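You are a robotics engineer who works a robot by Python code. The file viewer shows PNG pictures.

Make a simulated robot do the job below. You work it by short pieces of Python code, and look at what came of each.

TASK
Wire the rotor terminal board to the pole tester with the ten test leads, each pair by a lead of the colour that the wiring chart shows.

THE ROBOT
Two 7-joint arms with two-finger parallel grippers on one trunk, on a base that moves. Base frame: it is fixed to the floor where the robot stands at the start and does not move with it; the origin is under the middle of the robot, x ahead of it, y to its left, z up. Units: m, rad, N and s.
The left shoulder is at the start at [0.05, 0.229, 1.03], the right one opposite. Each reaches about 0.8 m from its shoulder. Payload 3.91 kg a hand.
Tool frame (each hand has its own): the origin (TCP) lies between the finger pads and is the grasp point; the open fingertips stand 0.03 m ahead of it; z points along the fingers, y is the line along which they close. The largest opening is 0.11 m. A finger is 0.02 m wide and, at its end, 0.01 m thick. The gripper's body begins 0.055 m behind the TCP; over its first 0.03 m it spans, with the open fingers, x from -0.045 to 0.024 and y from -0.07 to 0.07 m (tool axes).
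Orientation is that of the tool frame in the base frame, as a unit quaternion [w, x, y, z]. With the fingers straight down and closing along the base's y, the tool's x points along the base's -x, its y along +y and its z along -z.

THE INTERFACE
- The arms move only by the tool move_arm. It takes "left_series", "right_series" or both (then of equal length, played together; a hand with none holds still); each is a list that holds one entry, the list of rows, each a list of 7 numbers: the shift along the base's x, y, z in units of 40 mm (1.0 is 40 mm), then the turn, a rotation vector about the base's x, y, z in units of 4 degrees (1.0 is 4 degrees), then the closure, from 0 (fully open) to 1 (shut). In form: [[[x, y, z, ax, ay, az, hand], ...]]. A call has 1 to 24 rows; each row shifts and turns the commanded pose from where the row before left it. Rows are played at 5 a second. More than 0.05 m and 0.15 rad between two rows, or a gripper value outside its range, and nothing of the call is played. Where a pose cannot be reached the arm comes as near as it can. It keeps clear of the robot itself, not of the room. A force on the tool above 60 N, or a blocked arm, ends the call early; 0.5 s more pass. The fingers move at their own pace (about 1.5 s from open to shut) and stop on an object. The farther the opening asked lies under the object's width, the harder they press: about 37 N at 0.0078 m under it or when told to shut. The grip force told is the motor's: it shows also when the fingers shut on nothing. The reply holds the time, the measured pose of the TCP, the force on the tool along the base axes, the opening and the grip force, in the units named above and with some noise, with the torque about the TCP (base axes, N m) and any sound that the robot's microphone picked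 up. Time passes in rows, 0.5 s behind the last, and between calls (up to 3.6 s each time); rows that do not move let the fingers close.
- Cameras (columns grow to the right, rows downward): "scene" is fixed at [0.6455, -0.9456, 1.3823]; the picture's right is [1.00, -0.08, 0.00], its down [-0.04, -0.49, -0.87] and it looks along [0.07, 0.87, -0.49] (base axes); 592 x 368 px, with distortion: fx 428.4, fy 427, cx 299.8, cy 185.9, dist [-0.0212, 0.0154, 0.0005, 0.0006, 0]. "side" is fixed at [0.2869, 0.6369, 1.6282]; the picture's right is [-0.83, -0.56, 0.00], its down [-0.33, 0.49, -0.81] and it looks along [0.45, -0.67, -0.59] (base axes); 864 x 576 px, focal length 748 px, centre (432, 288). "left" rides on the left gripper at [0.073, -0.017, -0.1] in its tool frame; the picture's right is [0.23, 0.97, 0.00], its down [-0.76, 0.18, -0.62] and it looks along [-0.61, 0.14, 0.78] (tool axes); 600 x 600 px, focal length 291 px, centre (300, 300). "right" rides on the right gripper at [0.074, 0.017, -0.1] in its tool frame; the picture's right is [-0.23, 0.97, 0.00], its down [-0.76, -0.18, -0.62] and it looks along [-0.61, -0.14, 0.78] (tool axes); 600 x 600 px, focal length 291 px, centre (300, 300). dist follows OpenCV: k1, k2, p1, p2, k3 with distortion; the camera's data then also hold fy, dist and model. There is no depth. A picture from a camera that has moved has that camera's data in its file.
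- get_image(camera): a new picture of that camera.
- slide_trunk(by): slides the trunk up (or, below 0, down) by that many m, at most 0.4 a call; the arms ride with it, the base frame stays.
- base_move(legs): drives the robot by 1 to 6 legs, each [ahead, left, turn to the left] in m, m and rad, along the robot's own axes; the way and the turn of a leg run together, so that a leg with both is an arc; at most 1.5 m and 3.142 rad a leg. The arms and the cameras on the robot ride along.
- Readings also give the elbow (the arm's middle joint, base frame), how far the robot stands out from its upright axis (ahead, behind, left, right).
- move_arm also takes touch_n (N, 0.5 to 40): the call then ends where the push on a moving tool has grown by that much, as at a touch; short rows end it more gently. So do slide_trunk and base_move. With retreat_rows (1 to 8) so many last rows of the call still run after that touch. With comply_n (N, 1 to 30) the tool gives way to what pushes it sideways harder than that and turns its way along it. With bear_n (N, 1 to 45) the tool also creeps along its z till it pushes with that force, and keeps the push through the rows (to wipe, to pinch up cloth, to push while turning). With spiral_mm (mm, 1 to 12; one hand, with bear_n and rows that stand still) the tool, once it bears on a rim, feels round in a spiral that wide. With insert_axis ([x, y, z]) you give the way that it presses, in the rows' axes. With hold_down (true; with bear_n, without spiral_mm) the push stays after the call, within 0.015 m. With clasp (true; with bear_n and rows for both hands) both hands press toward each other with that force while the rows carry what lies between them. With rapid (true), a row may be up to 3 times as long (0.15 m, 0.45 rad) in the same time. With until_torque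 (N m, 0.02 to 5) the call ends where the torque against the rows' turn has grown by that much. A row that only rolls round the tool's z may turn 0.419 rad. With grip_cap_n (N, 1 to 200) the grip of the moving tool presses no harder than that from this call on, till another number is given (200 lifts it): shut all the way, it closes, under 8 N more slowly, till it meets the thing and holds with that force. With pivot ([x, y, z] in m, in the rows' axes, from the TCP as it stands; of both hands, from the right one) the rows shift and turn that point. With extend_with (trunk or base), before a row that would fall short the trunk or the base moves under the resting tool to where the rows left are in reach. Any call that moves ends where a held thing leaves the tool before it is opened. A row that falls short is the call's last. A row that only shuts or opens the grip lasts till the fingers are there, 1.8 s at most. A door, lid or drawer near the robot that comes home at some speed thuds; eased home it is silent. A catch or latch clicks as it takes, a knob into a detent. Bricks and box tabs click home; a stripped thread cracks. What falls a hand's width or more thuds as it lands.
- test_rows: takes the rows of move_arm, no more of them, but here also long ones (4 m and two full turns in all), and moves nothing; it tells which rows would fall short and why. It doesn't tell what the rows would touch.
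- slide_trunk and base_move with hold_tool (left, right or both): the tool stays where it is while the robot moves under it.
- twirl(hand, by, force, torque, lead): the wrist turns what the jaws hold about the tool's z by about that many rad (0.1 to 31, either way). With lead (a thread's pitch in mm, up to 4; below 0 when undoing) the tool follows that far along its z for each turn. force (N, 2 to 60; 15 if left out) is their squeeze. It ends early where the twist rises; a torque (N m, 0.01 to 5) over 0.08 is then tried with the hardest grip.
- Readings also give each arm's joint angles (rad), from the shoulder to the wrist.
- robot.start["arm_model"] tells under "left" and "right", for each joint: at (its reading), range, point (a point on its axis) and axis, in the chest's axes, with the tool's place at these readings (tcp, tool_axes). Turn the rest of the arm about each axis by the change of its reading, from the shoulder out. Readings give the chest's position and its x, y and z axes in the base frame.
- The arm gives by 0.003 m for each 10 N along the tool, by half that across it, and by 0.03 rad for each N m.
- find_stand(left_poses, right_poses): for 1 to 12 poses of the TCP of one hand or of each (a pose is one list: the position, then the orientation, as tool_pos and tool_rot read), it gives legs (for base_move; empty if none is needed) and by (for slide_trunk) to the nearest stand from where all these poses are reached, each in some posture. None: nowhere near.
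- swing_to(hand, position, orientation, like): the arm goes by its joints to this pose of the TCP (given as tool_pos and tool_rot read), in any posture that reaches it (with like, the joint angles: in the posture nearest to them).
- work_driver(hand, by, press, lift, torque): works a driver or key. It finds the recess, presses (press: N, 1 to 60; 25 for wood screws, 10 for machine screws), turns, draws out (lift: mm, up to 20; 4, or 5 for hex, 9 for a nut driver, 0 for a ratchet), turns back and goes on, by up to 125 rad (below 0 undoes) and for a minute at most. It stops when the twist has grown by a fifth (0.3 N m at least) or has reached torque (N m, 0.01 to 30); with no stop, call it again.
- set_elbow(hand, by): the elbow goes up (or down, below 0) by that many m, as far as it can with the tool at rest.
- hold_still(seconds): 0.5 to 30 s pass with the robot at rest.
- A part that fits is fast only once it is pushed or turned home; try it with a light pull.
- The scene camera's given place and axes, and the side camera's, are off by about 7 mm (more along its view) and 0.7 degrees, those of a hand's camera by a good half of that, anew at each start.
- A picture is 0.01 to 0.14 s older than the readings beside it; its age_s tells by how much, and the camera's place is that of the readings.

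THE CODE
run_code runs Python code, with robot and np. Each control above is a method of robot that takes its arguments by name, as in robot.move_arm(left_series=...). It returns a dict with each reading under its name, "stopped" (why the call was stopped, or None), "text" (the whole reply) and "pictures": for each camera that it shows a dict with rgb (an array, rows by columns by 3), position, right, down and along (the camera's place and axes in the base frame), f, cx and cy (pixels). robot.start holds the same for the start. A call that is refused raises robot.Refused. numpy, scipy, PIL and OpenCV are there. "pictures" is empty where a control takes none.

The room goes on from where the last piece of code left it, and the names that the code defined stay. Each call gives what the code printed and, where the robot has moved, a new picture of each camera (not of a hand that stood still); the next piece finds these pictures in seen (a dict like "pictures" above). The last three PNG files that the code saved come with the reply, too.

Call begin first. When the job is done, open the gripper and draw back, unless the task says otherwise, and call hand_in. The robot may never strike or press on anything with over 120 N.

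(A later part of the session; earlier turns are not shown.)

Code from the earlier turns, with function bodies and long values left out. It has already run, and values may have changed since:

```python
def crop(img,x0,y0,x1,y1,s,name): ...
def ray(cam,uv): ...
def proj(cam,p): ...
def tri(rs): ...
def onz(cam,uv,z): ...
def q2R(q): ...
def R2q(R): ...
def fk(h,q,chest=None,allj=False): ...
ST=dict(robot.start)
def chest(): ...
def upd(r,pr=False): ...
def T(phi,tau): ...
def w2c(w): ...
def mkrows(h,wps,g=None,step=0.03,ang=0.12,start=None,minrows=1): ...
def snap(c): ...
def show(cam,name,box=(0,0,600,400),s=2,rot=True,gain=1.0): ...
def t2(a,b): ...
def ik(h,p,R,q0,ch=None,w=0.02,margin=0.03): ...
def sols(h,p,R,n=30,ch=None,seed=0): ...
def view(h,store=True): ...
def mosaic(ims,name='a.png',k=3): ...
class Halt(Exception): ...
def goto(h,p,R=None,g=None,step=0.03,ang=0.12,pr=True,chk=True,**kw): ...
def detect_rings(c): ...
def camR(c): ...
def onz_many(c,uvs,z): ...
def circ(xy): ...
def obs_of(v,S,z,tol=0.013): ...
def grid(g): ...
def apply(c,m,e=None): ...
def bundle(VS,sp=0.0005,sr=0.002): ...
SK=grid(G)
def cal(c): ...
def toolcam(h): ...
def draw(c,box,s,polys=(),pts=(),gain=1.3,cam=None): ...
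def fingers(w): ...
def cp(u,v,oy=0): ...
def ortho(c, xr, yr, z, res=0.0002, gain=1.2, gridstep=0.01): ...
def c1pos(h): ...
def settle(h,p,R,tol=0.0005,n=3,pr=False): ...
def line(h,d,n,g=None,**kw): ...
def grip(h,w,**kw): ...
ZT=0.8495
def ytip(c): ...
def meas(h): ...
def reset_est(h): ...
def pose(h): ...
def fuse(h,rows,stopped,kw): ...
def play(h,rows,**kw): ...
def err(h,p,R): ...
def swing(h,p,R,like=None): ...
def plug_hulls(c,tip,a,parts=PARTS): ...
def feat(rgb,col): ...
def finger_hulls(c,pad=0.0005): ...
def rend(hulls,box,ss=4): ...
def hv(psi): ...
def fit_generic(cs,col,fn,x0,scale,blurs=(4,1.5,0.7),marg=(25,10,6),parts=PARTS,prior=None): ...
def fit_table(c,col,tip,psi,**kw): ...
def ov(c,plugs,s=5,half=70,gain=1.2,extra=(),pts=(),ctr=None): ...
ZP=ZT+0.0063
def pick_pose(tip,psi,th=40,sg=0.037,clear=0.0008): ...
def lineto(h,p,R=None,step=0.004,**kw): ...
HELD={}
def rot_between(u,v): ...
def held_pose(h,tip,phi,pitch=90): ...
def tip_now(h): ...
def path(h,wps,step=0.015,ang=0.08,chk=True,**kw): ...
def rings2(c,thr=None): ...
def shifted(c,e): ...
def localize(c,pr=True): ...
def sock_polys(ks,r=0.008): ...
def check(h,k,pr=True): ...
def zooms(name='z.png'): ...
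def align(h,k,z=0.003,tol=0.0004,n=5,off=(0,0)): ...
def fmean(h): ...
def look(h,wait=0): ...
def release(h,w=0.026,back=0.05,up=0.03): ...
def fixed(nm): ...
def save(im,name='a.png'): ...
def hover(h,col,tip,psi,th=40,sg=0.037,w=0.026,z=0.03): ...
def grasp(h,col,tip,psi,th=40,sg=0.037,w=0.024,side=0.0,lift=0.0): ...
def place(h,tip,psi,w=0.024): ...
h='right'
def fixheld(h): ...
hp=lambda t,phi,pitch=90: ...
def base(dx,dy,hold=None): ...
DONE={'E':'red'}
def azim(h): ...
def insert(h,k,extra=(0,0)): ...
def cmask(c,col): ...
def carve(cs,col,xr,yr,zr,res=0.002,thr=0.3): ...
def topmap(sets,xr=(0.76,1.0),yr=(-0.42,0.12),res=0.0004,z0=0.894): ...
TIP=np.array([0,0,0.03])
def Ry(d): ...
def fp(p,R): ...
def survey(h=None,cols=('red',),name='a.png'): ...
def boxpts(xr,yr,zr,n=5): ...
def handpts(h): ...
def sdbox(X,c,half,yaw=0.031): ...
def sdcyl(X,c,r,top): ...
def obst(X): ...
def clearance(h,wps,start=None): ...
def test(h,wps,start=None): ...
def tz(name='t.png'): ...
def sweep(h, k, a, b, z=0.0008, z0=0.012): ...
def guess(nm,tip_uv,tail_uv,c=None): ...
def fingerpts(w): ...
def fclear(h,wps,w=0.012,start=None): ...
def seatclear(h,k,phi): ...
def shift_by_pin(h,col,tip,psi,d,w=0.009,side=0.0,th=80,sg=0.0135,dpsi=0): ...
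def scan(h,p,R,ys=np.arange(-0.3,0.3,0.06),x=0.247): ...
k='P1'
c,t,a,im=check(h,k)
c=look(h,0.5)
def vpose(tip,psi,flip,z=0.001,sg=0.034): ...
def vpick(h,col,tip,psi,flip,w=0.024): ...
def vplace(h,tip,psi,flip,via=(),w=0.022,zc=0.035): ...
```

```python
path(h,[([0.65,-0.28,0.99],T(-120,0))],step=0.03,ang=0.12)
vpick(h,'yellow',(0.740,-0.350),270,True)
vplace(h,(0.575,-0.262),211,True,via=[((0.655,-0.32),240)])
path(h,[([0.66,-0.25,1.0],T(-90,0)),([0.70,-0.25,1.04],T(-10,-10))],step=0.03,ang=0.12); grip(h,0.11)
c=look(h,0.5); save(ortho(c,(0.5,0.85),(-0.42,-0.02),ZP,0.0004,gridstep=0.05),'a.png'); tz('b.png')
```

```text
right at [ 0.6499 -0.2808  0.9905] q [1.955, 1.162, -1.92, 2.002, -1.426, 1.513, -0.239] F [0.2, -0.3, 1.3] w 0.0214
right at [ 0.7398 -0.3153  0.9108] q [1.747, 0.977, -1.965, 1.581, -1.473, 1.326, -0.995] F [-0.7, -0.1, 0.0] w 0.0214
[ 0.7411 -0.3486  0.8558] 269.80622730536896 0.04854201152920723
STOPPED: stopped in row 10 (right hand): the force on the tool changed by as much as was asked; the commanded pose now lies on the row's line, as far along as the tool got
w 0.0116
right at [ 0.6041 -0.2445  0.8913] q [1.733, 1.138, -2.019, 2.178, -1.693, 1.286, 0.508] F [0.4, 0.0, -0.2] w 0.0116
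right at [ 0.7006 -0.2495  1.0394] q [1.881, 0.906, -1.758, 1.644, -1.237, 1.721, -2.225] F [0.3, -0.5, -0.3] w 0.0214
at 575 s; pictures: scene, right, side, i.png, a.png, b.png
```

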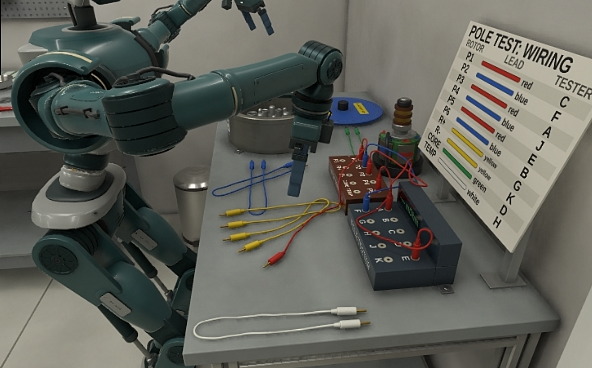

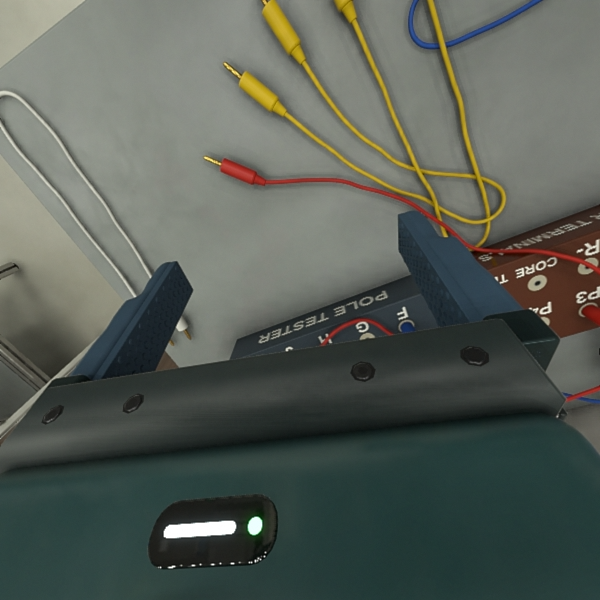

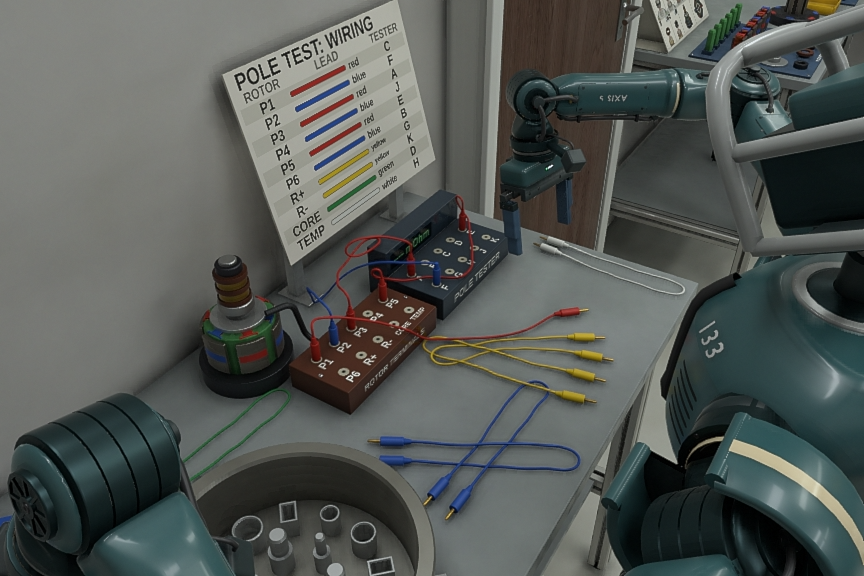

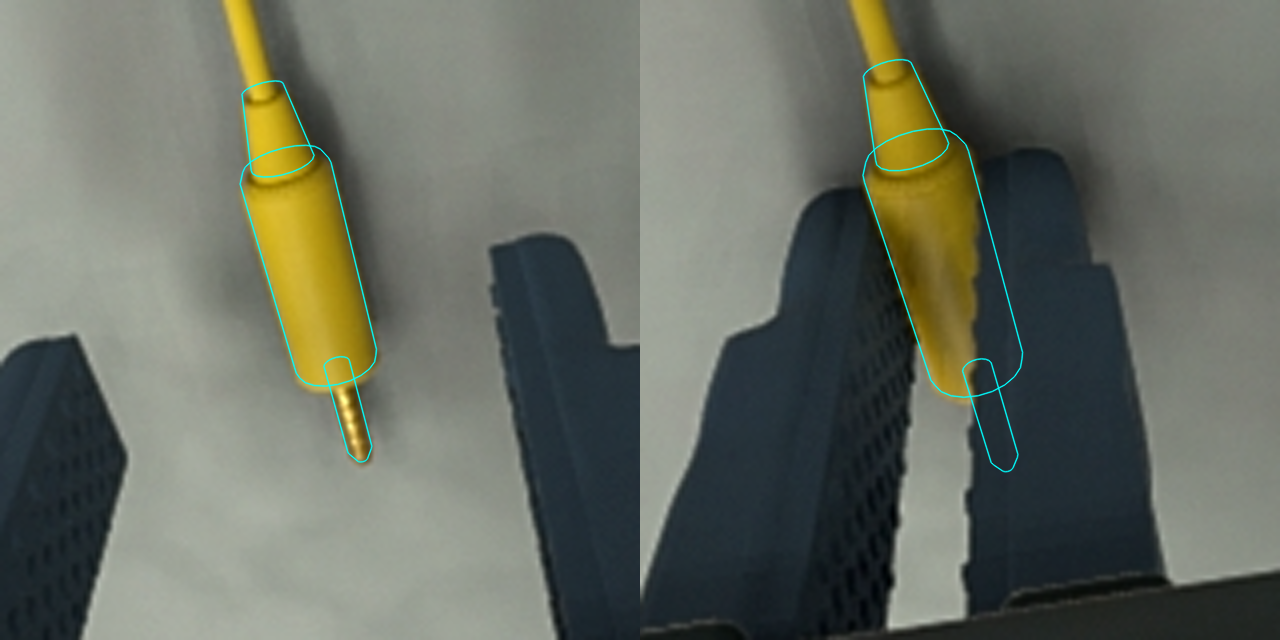

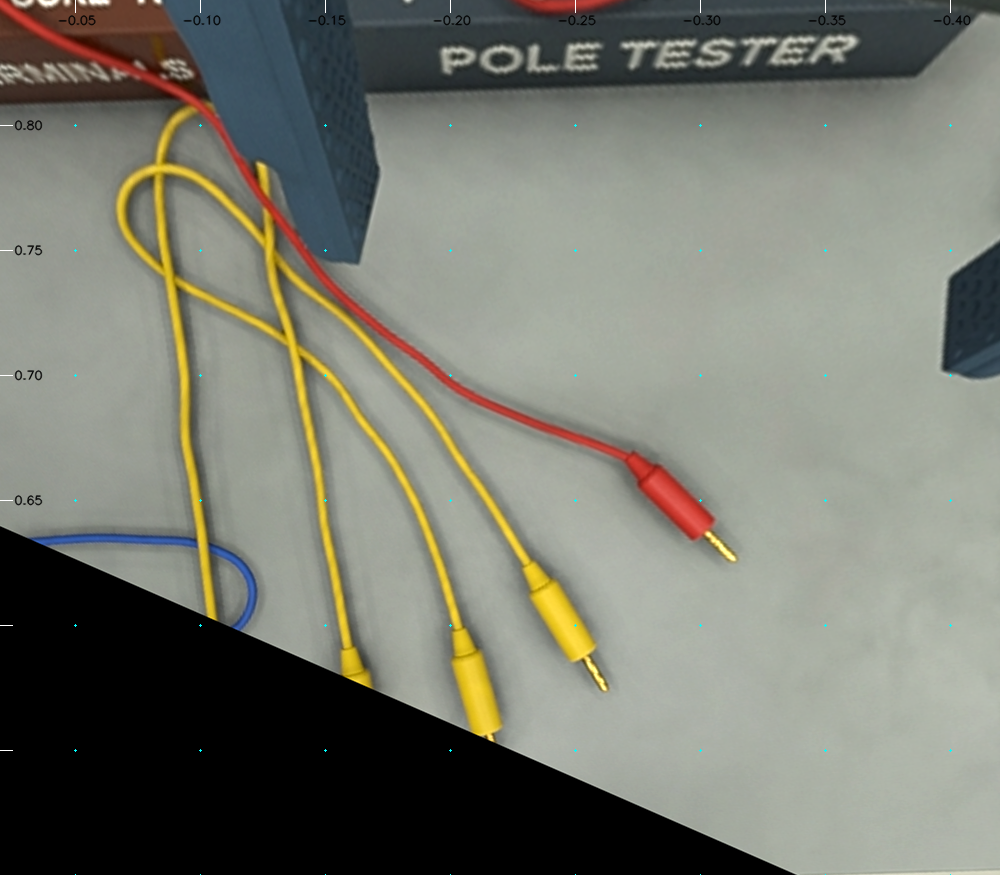

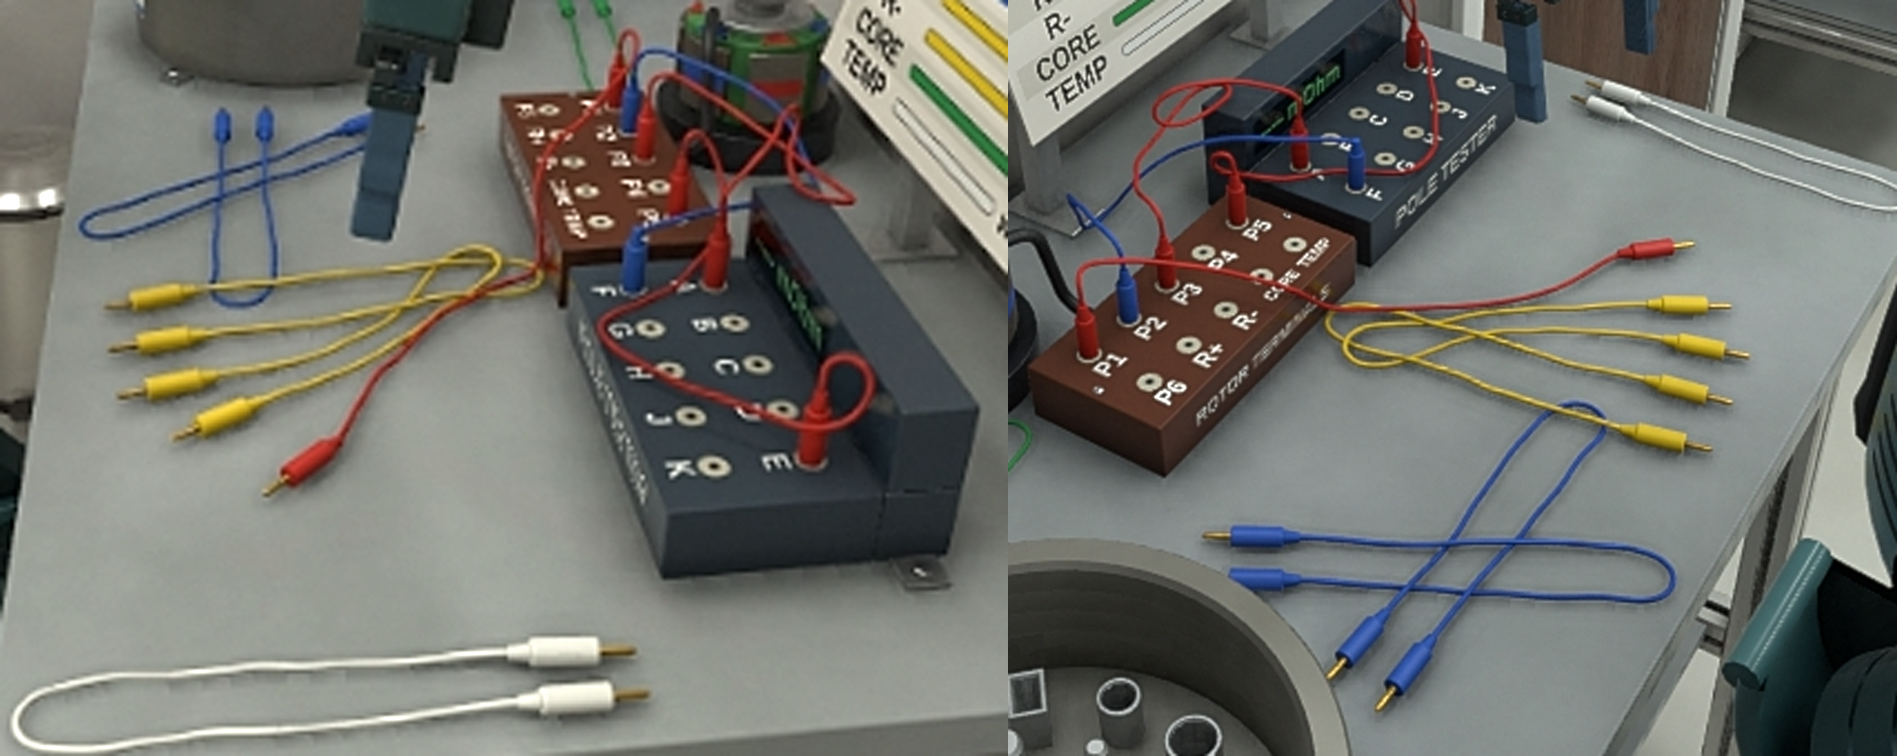

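```python
base(0,-0.08)
tip,psi=(0.625,-0.314),224
p,R=pick_pose(tip,psi); path(h,[([0.70,-0.27,1.0],T(20,-25)),(p+[0,0,0.07],R)],step=0.03,ang=0.1)
tip,psi,im0=hover(h,'red',tip,psi)
im=grasp(h,'red',tip,psi,lift=0.02); save(np.hstack([im0,im]))
def fixheld(h):
    H=HELD[h]; a=H['a'].copy(); a[1]=0; H['a']=a/np.linalg.norm(a); H['tip'][1]=np.clip(H['tip'][1],-0.0006,0.0005)
fixheld(h); k='C'
path(h,[hp([0.69,-0.22,0.97],25,35),hp([0.76,-0.14,1.07],10,75),hp([0.86,-0.11,1.16],0),hp([0.94,-0.15,1.15],0),hp([0.95,-0.22,1.05],0)],step=0.012,touch_n=4); zooms('b.png')
```

```text
base [0.2441, -0.0593, -0.001] chest [0.2463, -0.0585, 1.1501] R [ 0.6998 -0.3275  1.0382] L [0.628  0.4916 1.17  ] None
right at [ 0.6638 -0.2775  0.9483] q [1.745, 0.382, -2.098, 1.412, -1.182, 2.012, -2.976] F [0.5, -0.2, 0.1] w 0.1103
plug [ 0.6252 -0.3149  0.8558] 225.7 q 0.028
held {'tip': array([ 0.0182, -0.0001,  0.0555]), 'a': array([ 0.643 , -0.0094,  0.7658]), 'col': 'red'} w 0.0112 q 0.033 c1 height 1.1 F [0.4, 0.0, 0.8]
right at [ 0.9279 -0.2205  1.1031] q [1.948, 0.445, -1.899, 1.223, -1.71, 1.038, -2.281] F [0.5, 0.5, -0.4] w 0.0112
at 613 s; pictures: scene, right, left, side, a.png, b.png
```

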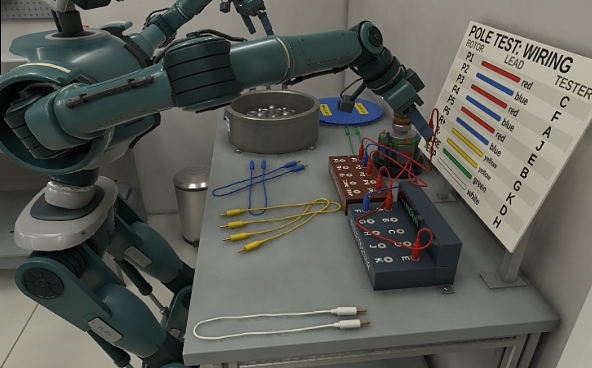

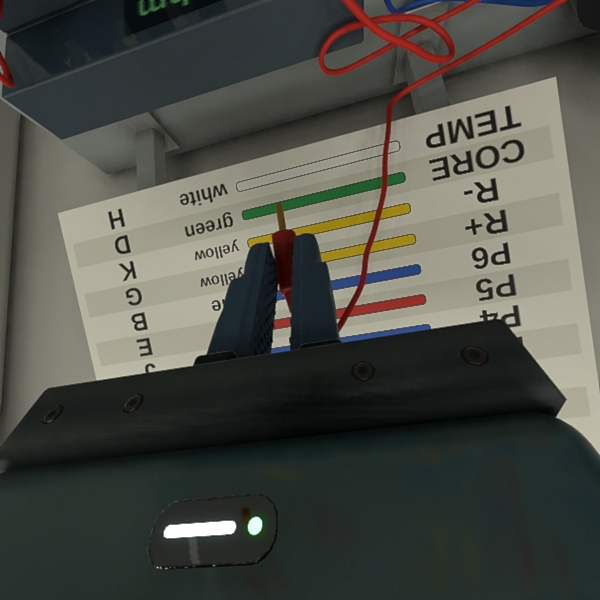

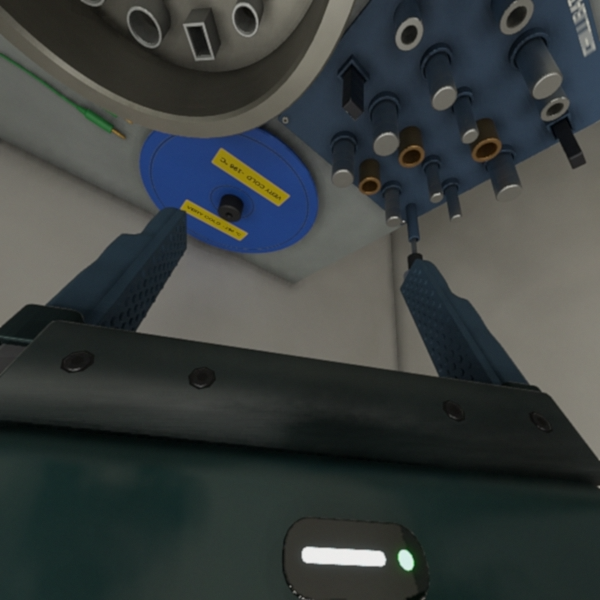

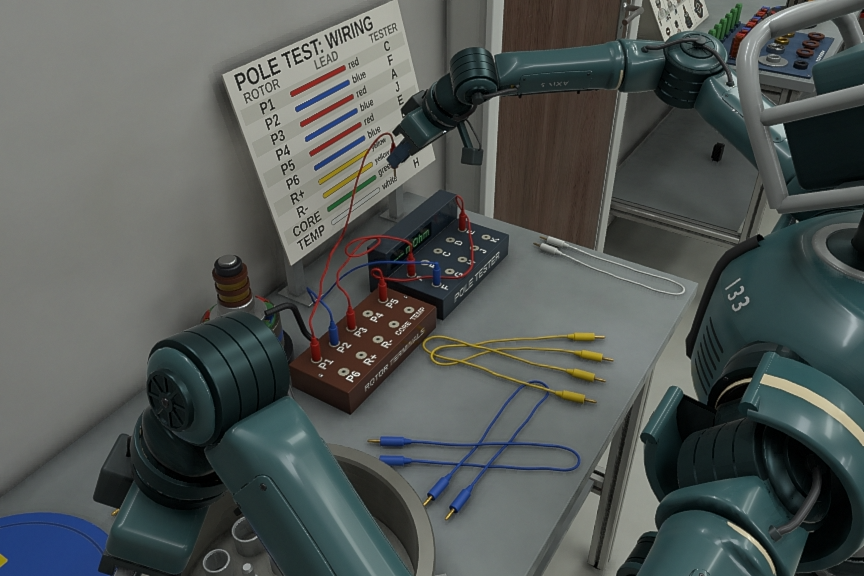

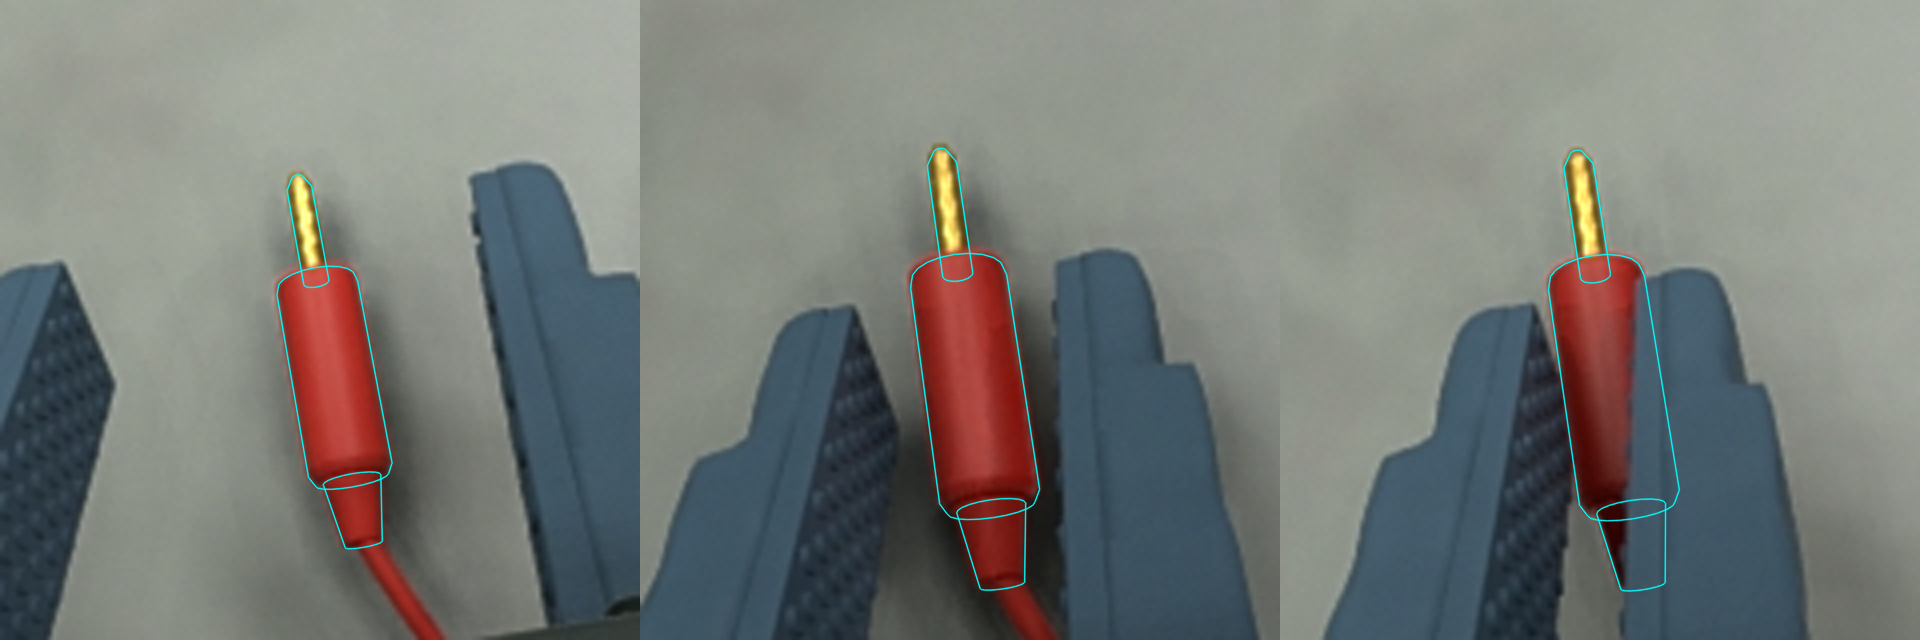

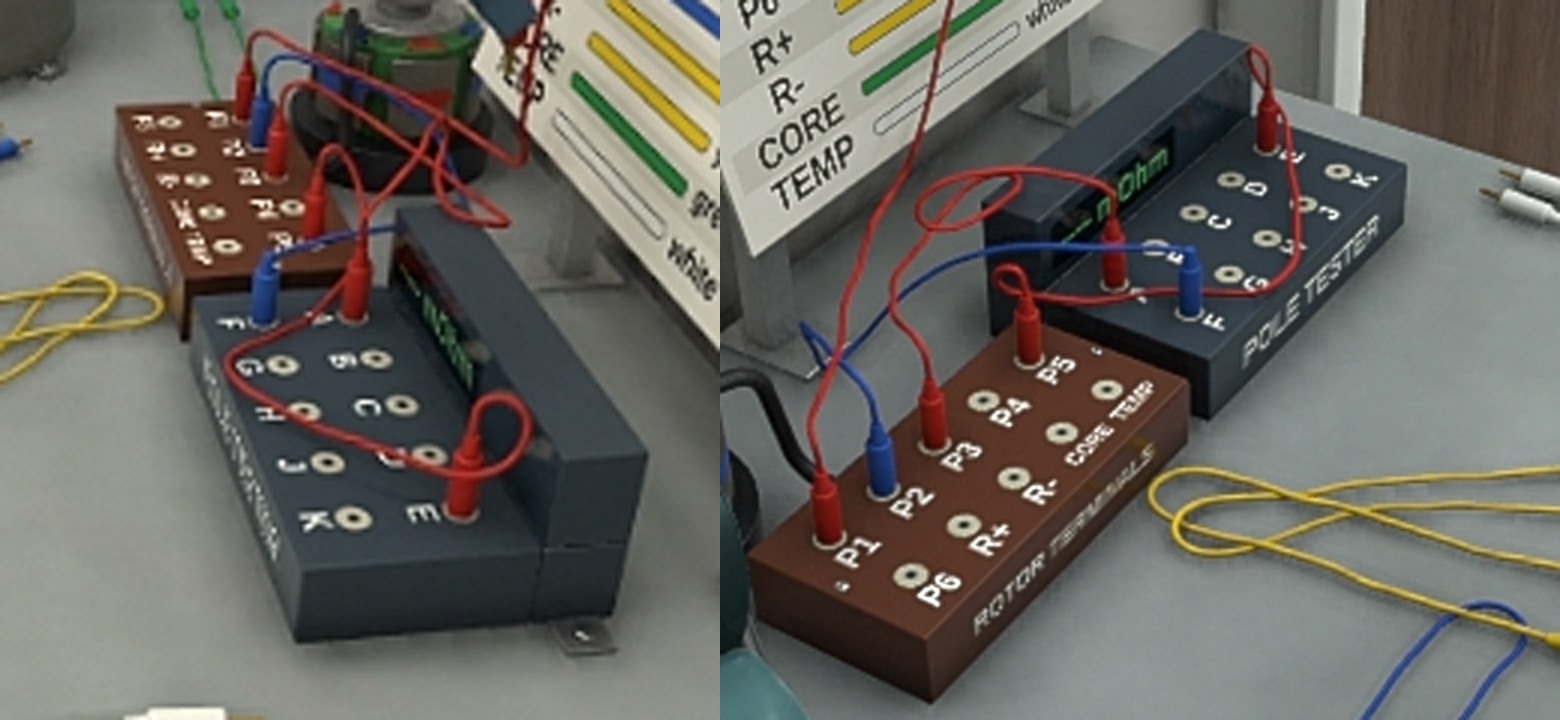

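```python
print(seatclear(h,k,0))
path(h,[hp([0.94,-0.255,0.985],0),hp(SK[k]+[0,0,0.07],0),hp(SK[k]+[0,0,0.012],0)],step=0.01)
c,t,a,im=check(h,k); zooms('b.png'); save(im,'c.png')
```

```text
((0.0188, 'ridge', 0), (0.0279, 'plugF', 0))
right at [ 0.8784 -0.2727  0.9601] q [1.789, 0.675, -2.037, 1.564, -2.072, 0.853, -1.963] F [-0.3, 0.1, 0.4] w 0.0112
loc ['B', 'C', 'D', 'G', 'H', 'J', 'K'] d mm [-0.5 -0.5 -0.1] deg [-0.04 -0.07 -0.1 ] rms px 0.13
tip-socket mm [-0.6 -1.  12. ] axis [ 0.002 -0.002 -1.   ] F [-0.3, 0.1, 0.4] w 0.0112
at 617 s; pictures: scene, right, side, b.png, c.png
```

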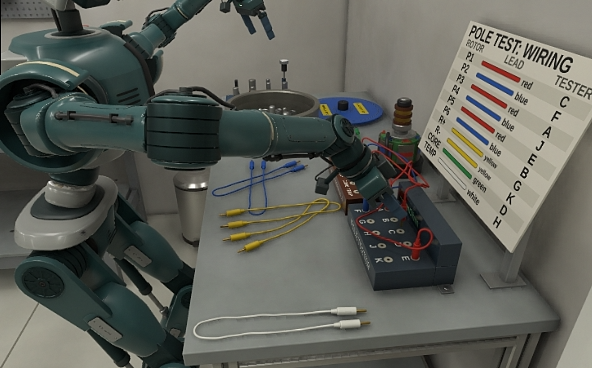

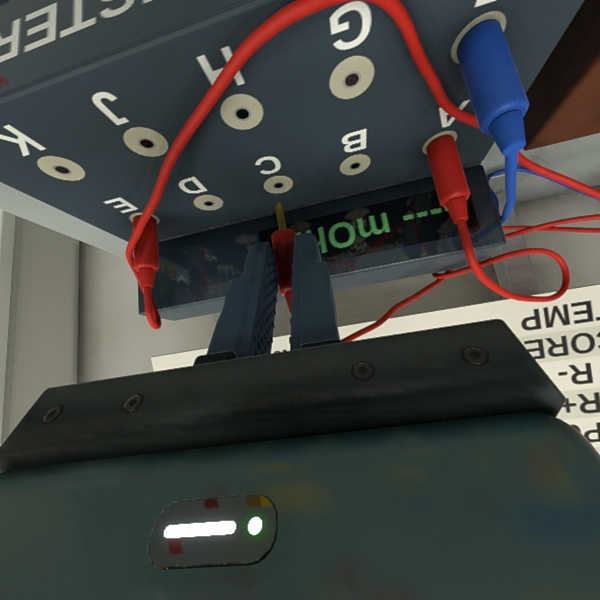

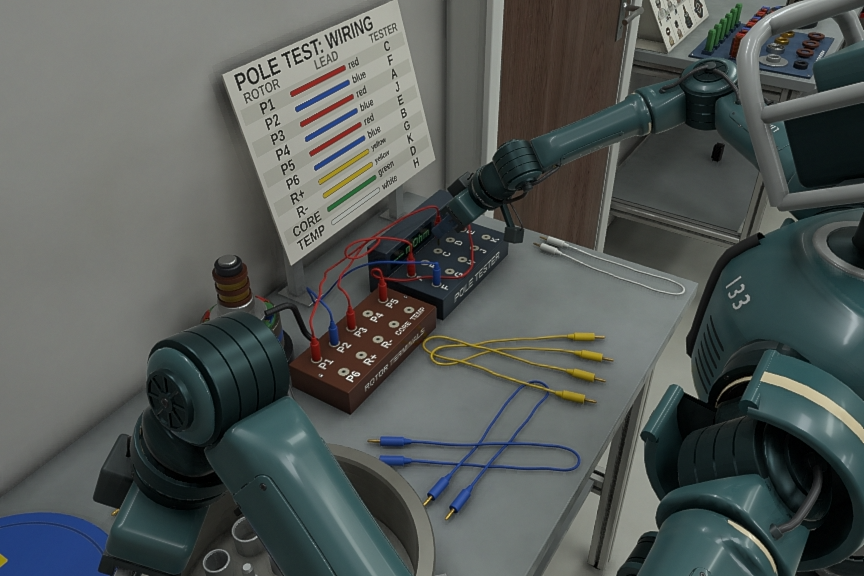

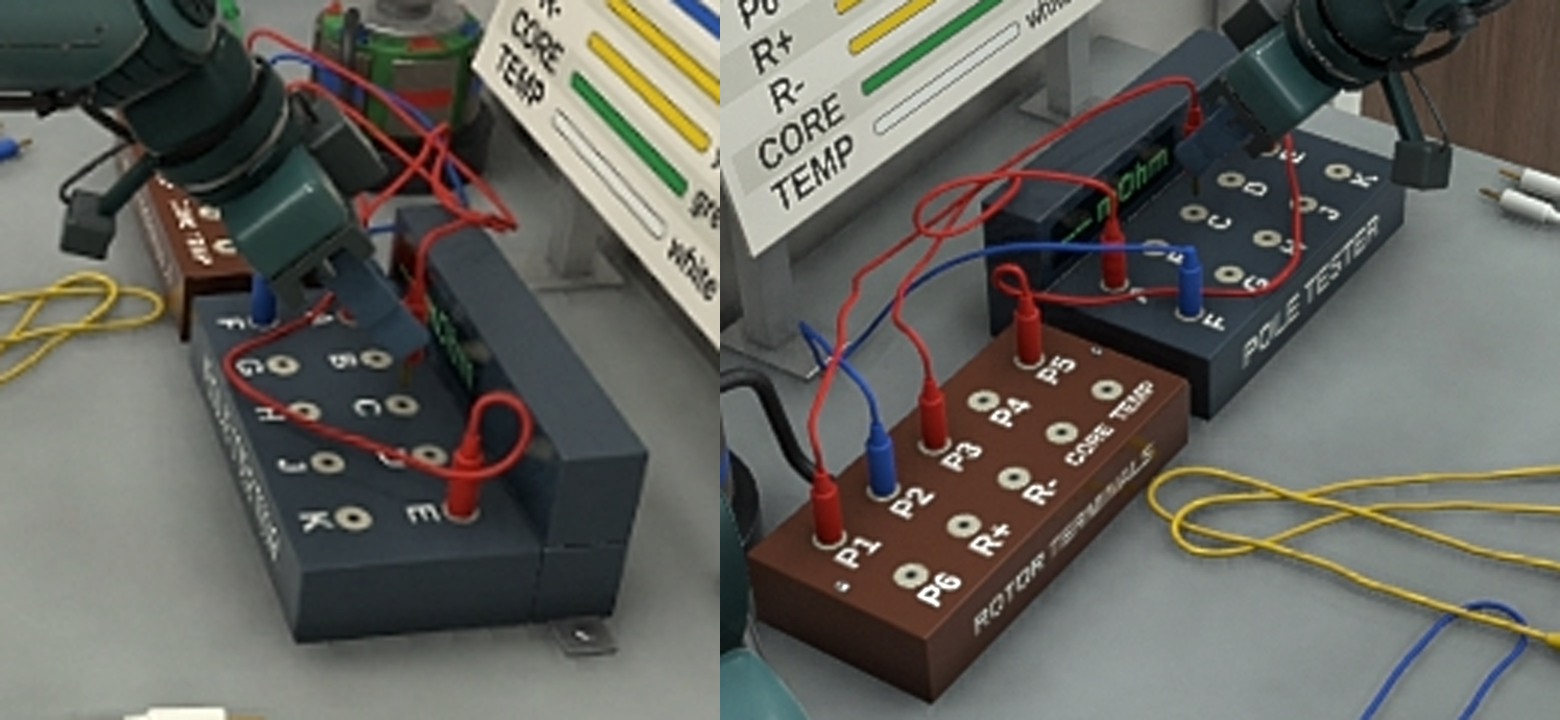

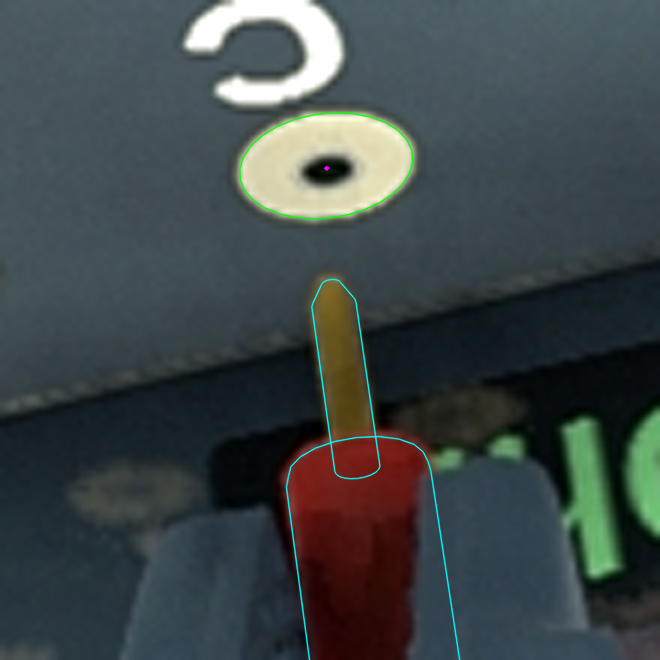

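```python
insert(h,k); release(h)
path(h,[([0.74,-0.2,1.05],T(0,10))],step=0.03,ang=0.12); zooms('a.png')
base(0,0.12)
path(h,[([0.66,-0.02,1.03],T(-70,-25))],step=0.03,ang=0.12); grip(h,0.11)
c=look(h,0.5); save(ortho(c,(0.48,0.80),(-0.14,0.20),ZP,0.0003,gridstep=0.05),'b.png')
```

```text
tip-target [-1.6 -0.7  9. ]
  tip-target [-0.1 -0.6  0.1]
  tip-target [-0.1  0.4 -0. ]
  entry [ 0.2  0.2 -4.6] [-0.4, 0.4, 2.2]
   >> heard: snap
  end [  0.6   0.  -17.8] along/lat 0.6 0.0 F [-6.  -2.1 15.6] snap True steps 11
unloaded [-2.2, -1.2, 1.0]
right at [ 0.7391 -0.1995  1.0502] q [2.023, 0.606, -1.887, 1.723, -1.363, 1.386, -2.082] F [0.9, 0.1, 0.0] w 0.0262
base [0.2459, 0.0644, -0.006] chest [0.2472, 0.0631, 1.1501] R [ 0.7403 -0.0773  1.0511] L [0.6265 0.614  1.1707] None
right at [ 0.6599 -0.0195  1.0284] q [1.958, 0.696, -1.892, 1.85, -0.955, 1.152, -0.93] F [0.7, -0.3, -0.1] w 0.0262
at 641 s; pictures: scene, right, left, side, i.png, a.png, b.png
```

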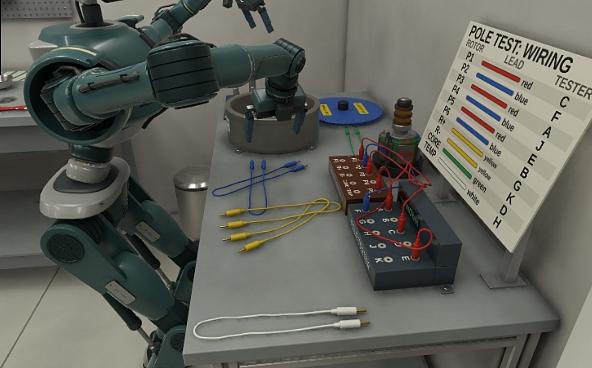

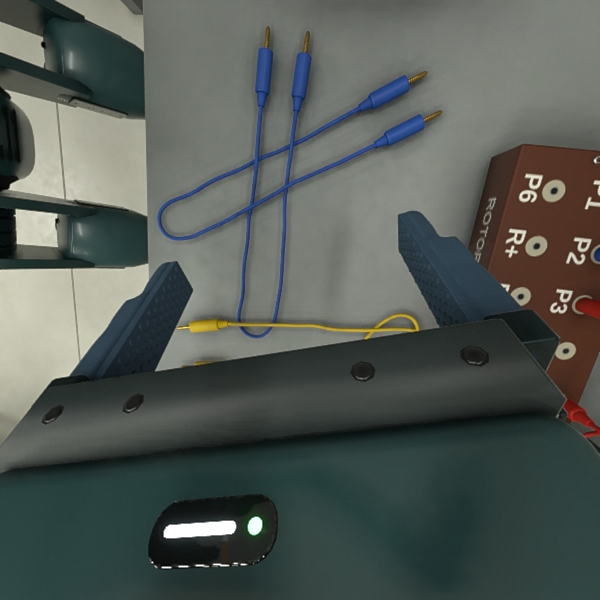

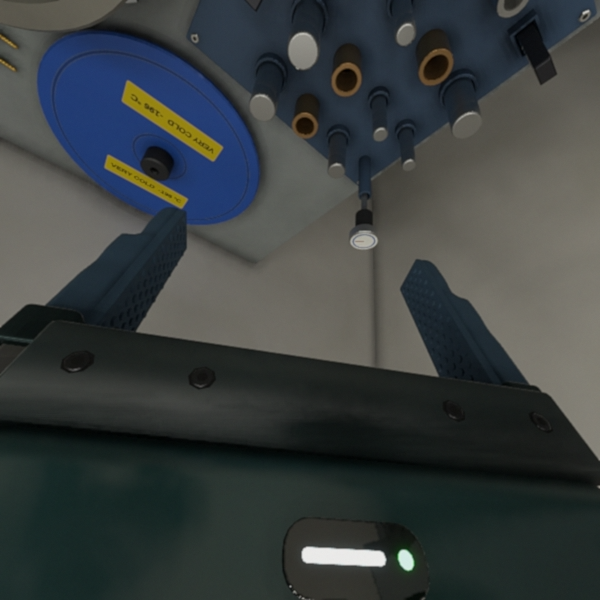

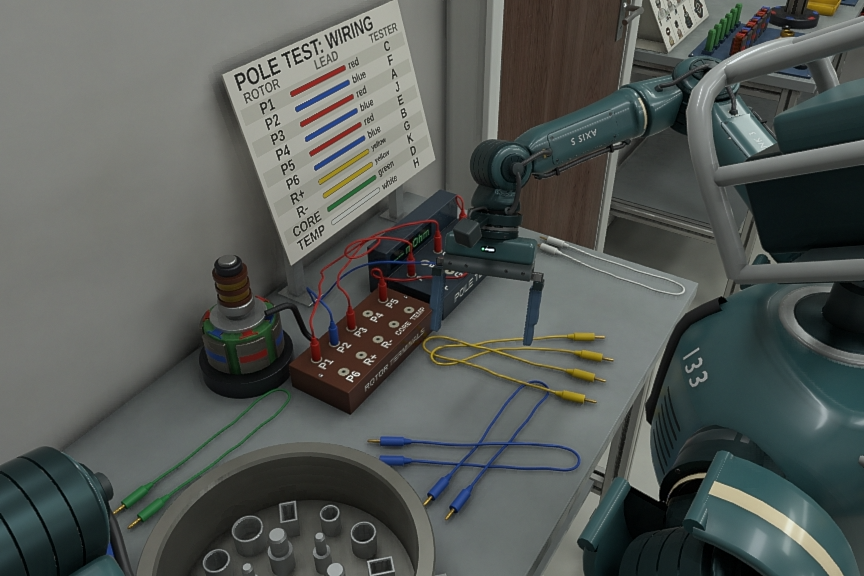

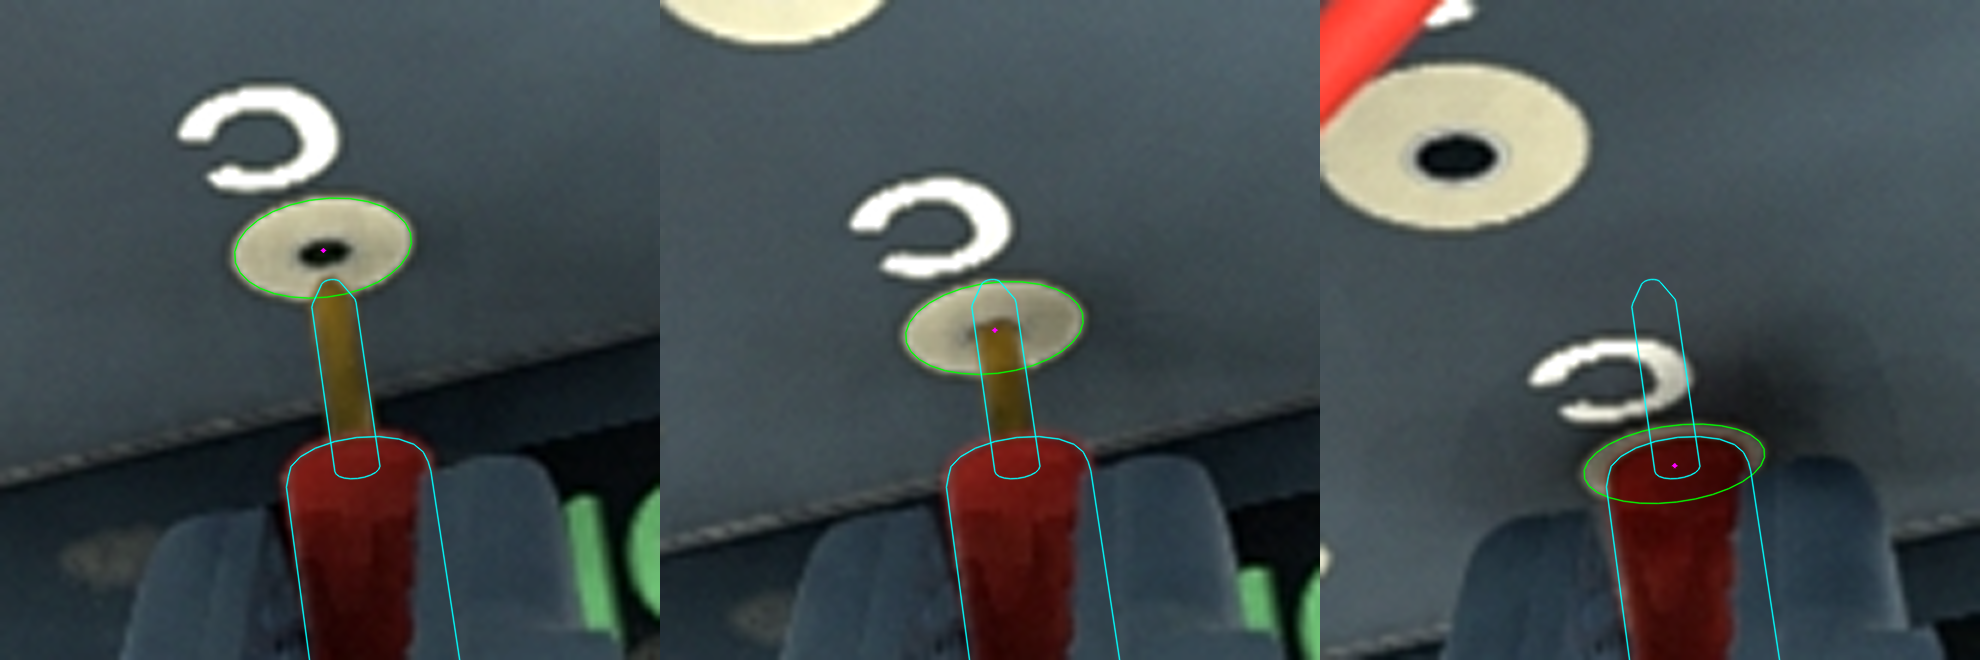

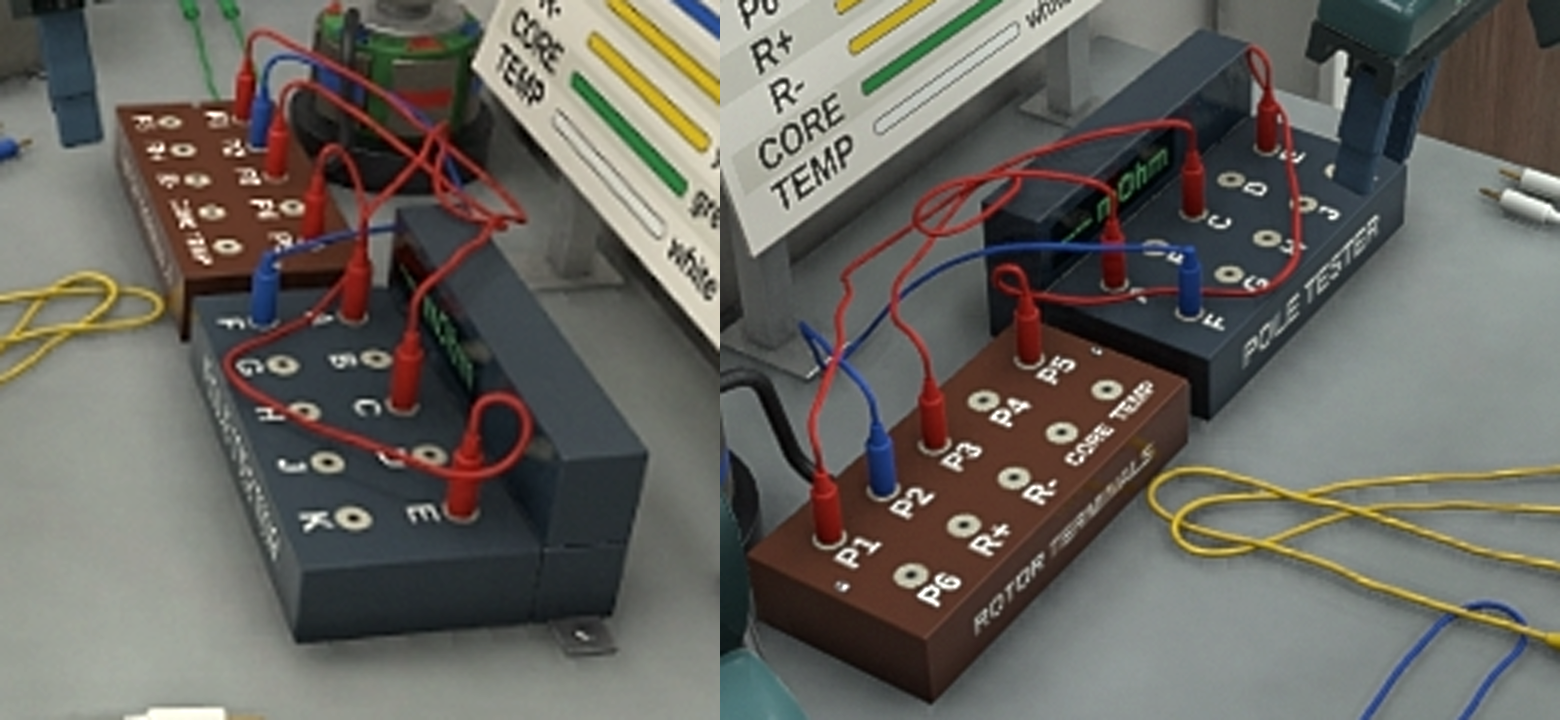

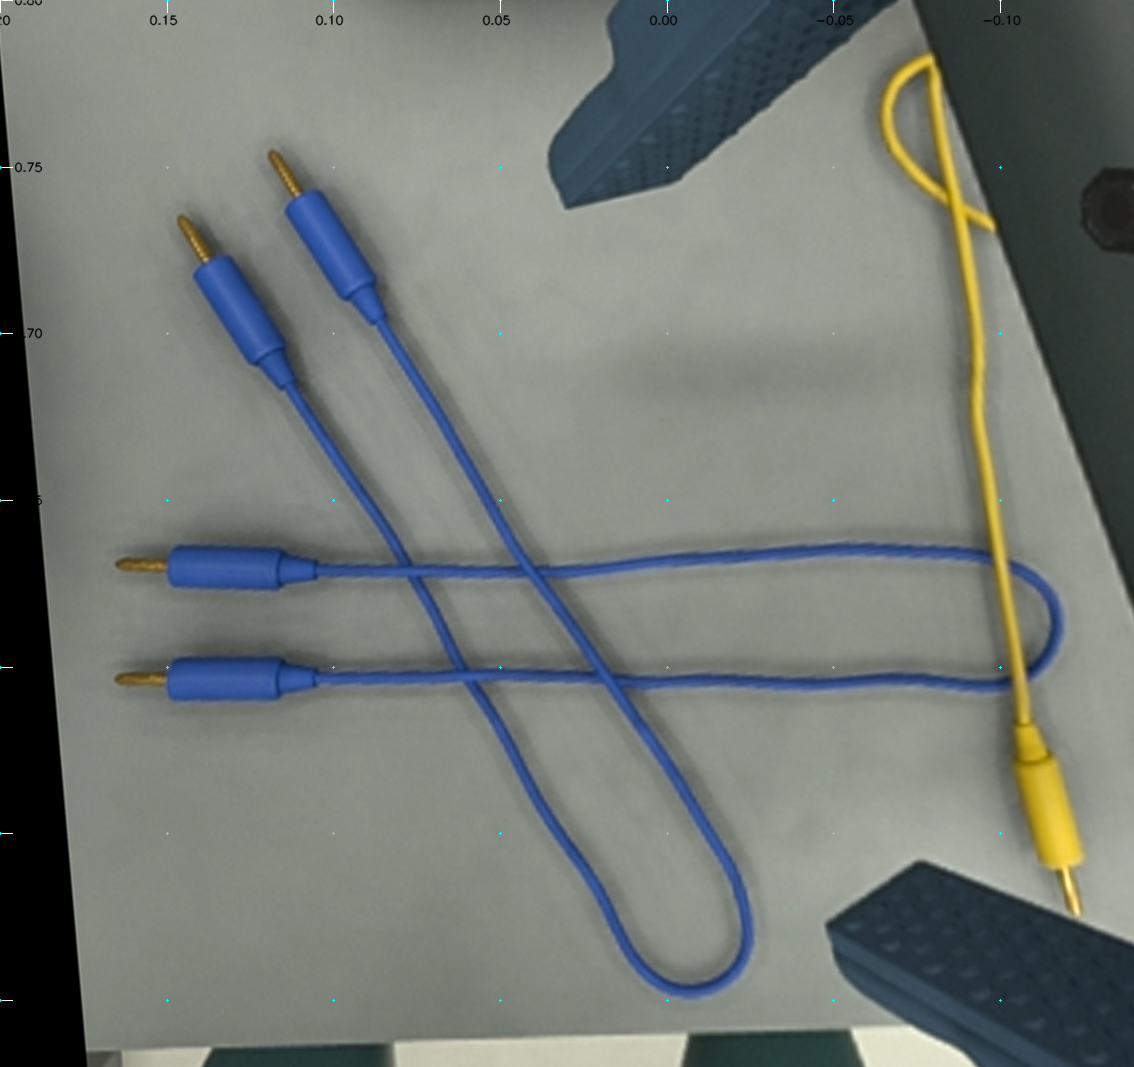

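```python
import inspect
print(DONE)
tz('t.png'); zooms('z.png')
```

```text
{'E': 'red', 'P5': 'red', 'P2': 'blue', 'F': 'blue', 'P3': 'red', 'A': 'red', 'P1': 'red', 'C': 'red'}
at 641 s; pictures: t.png, z.png
```

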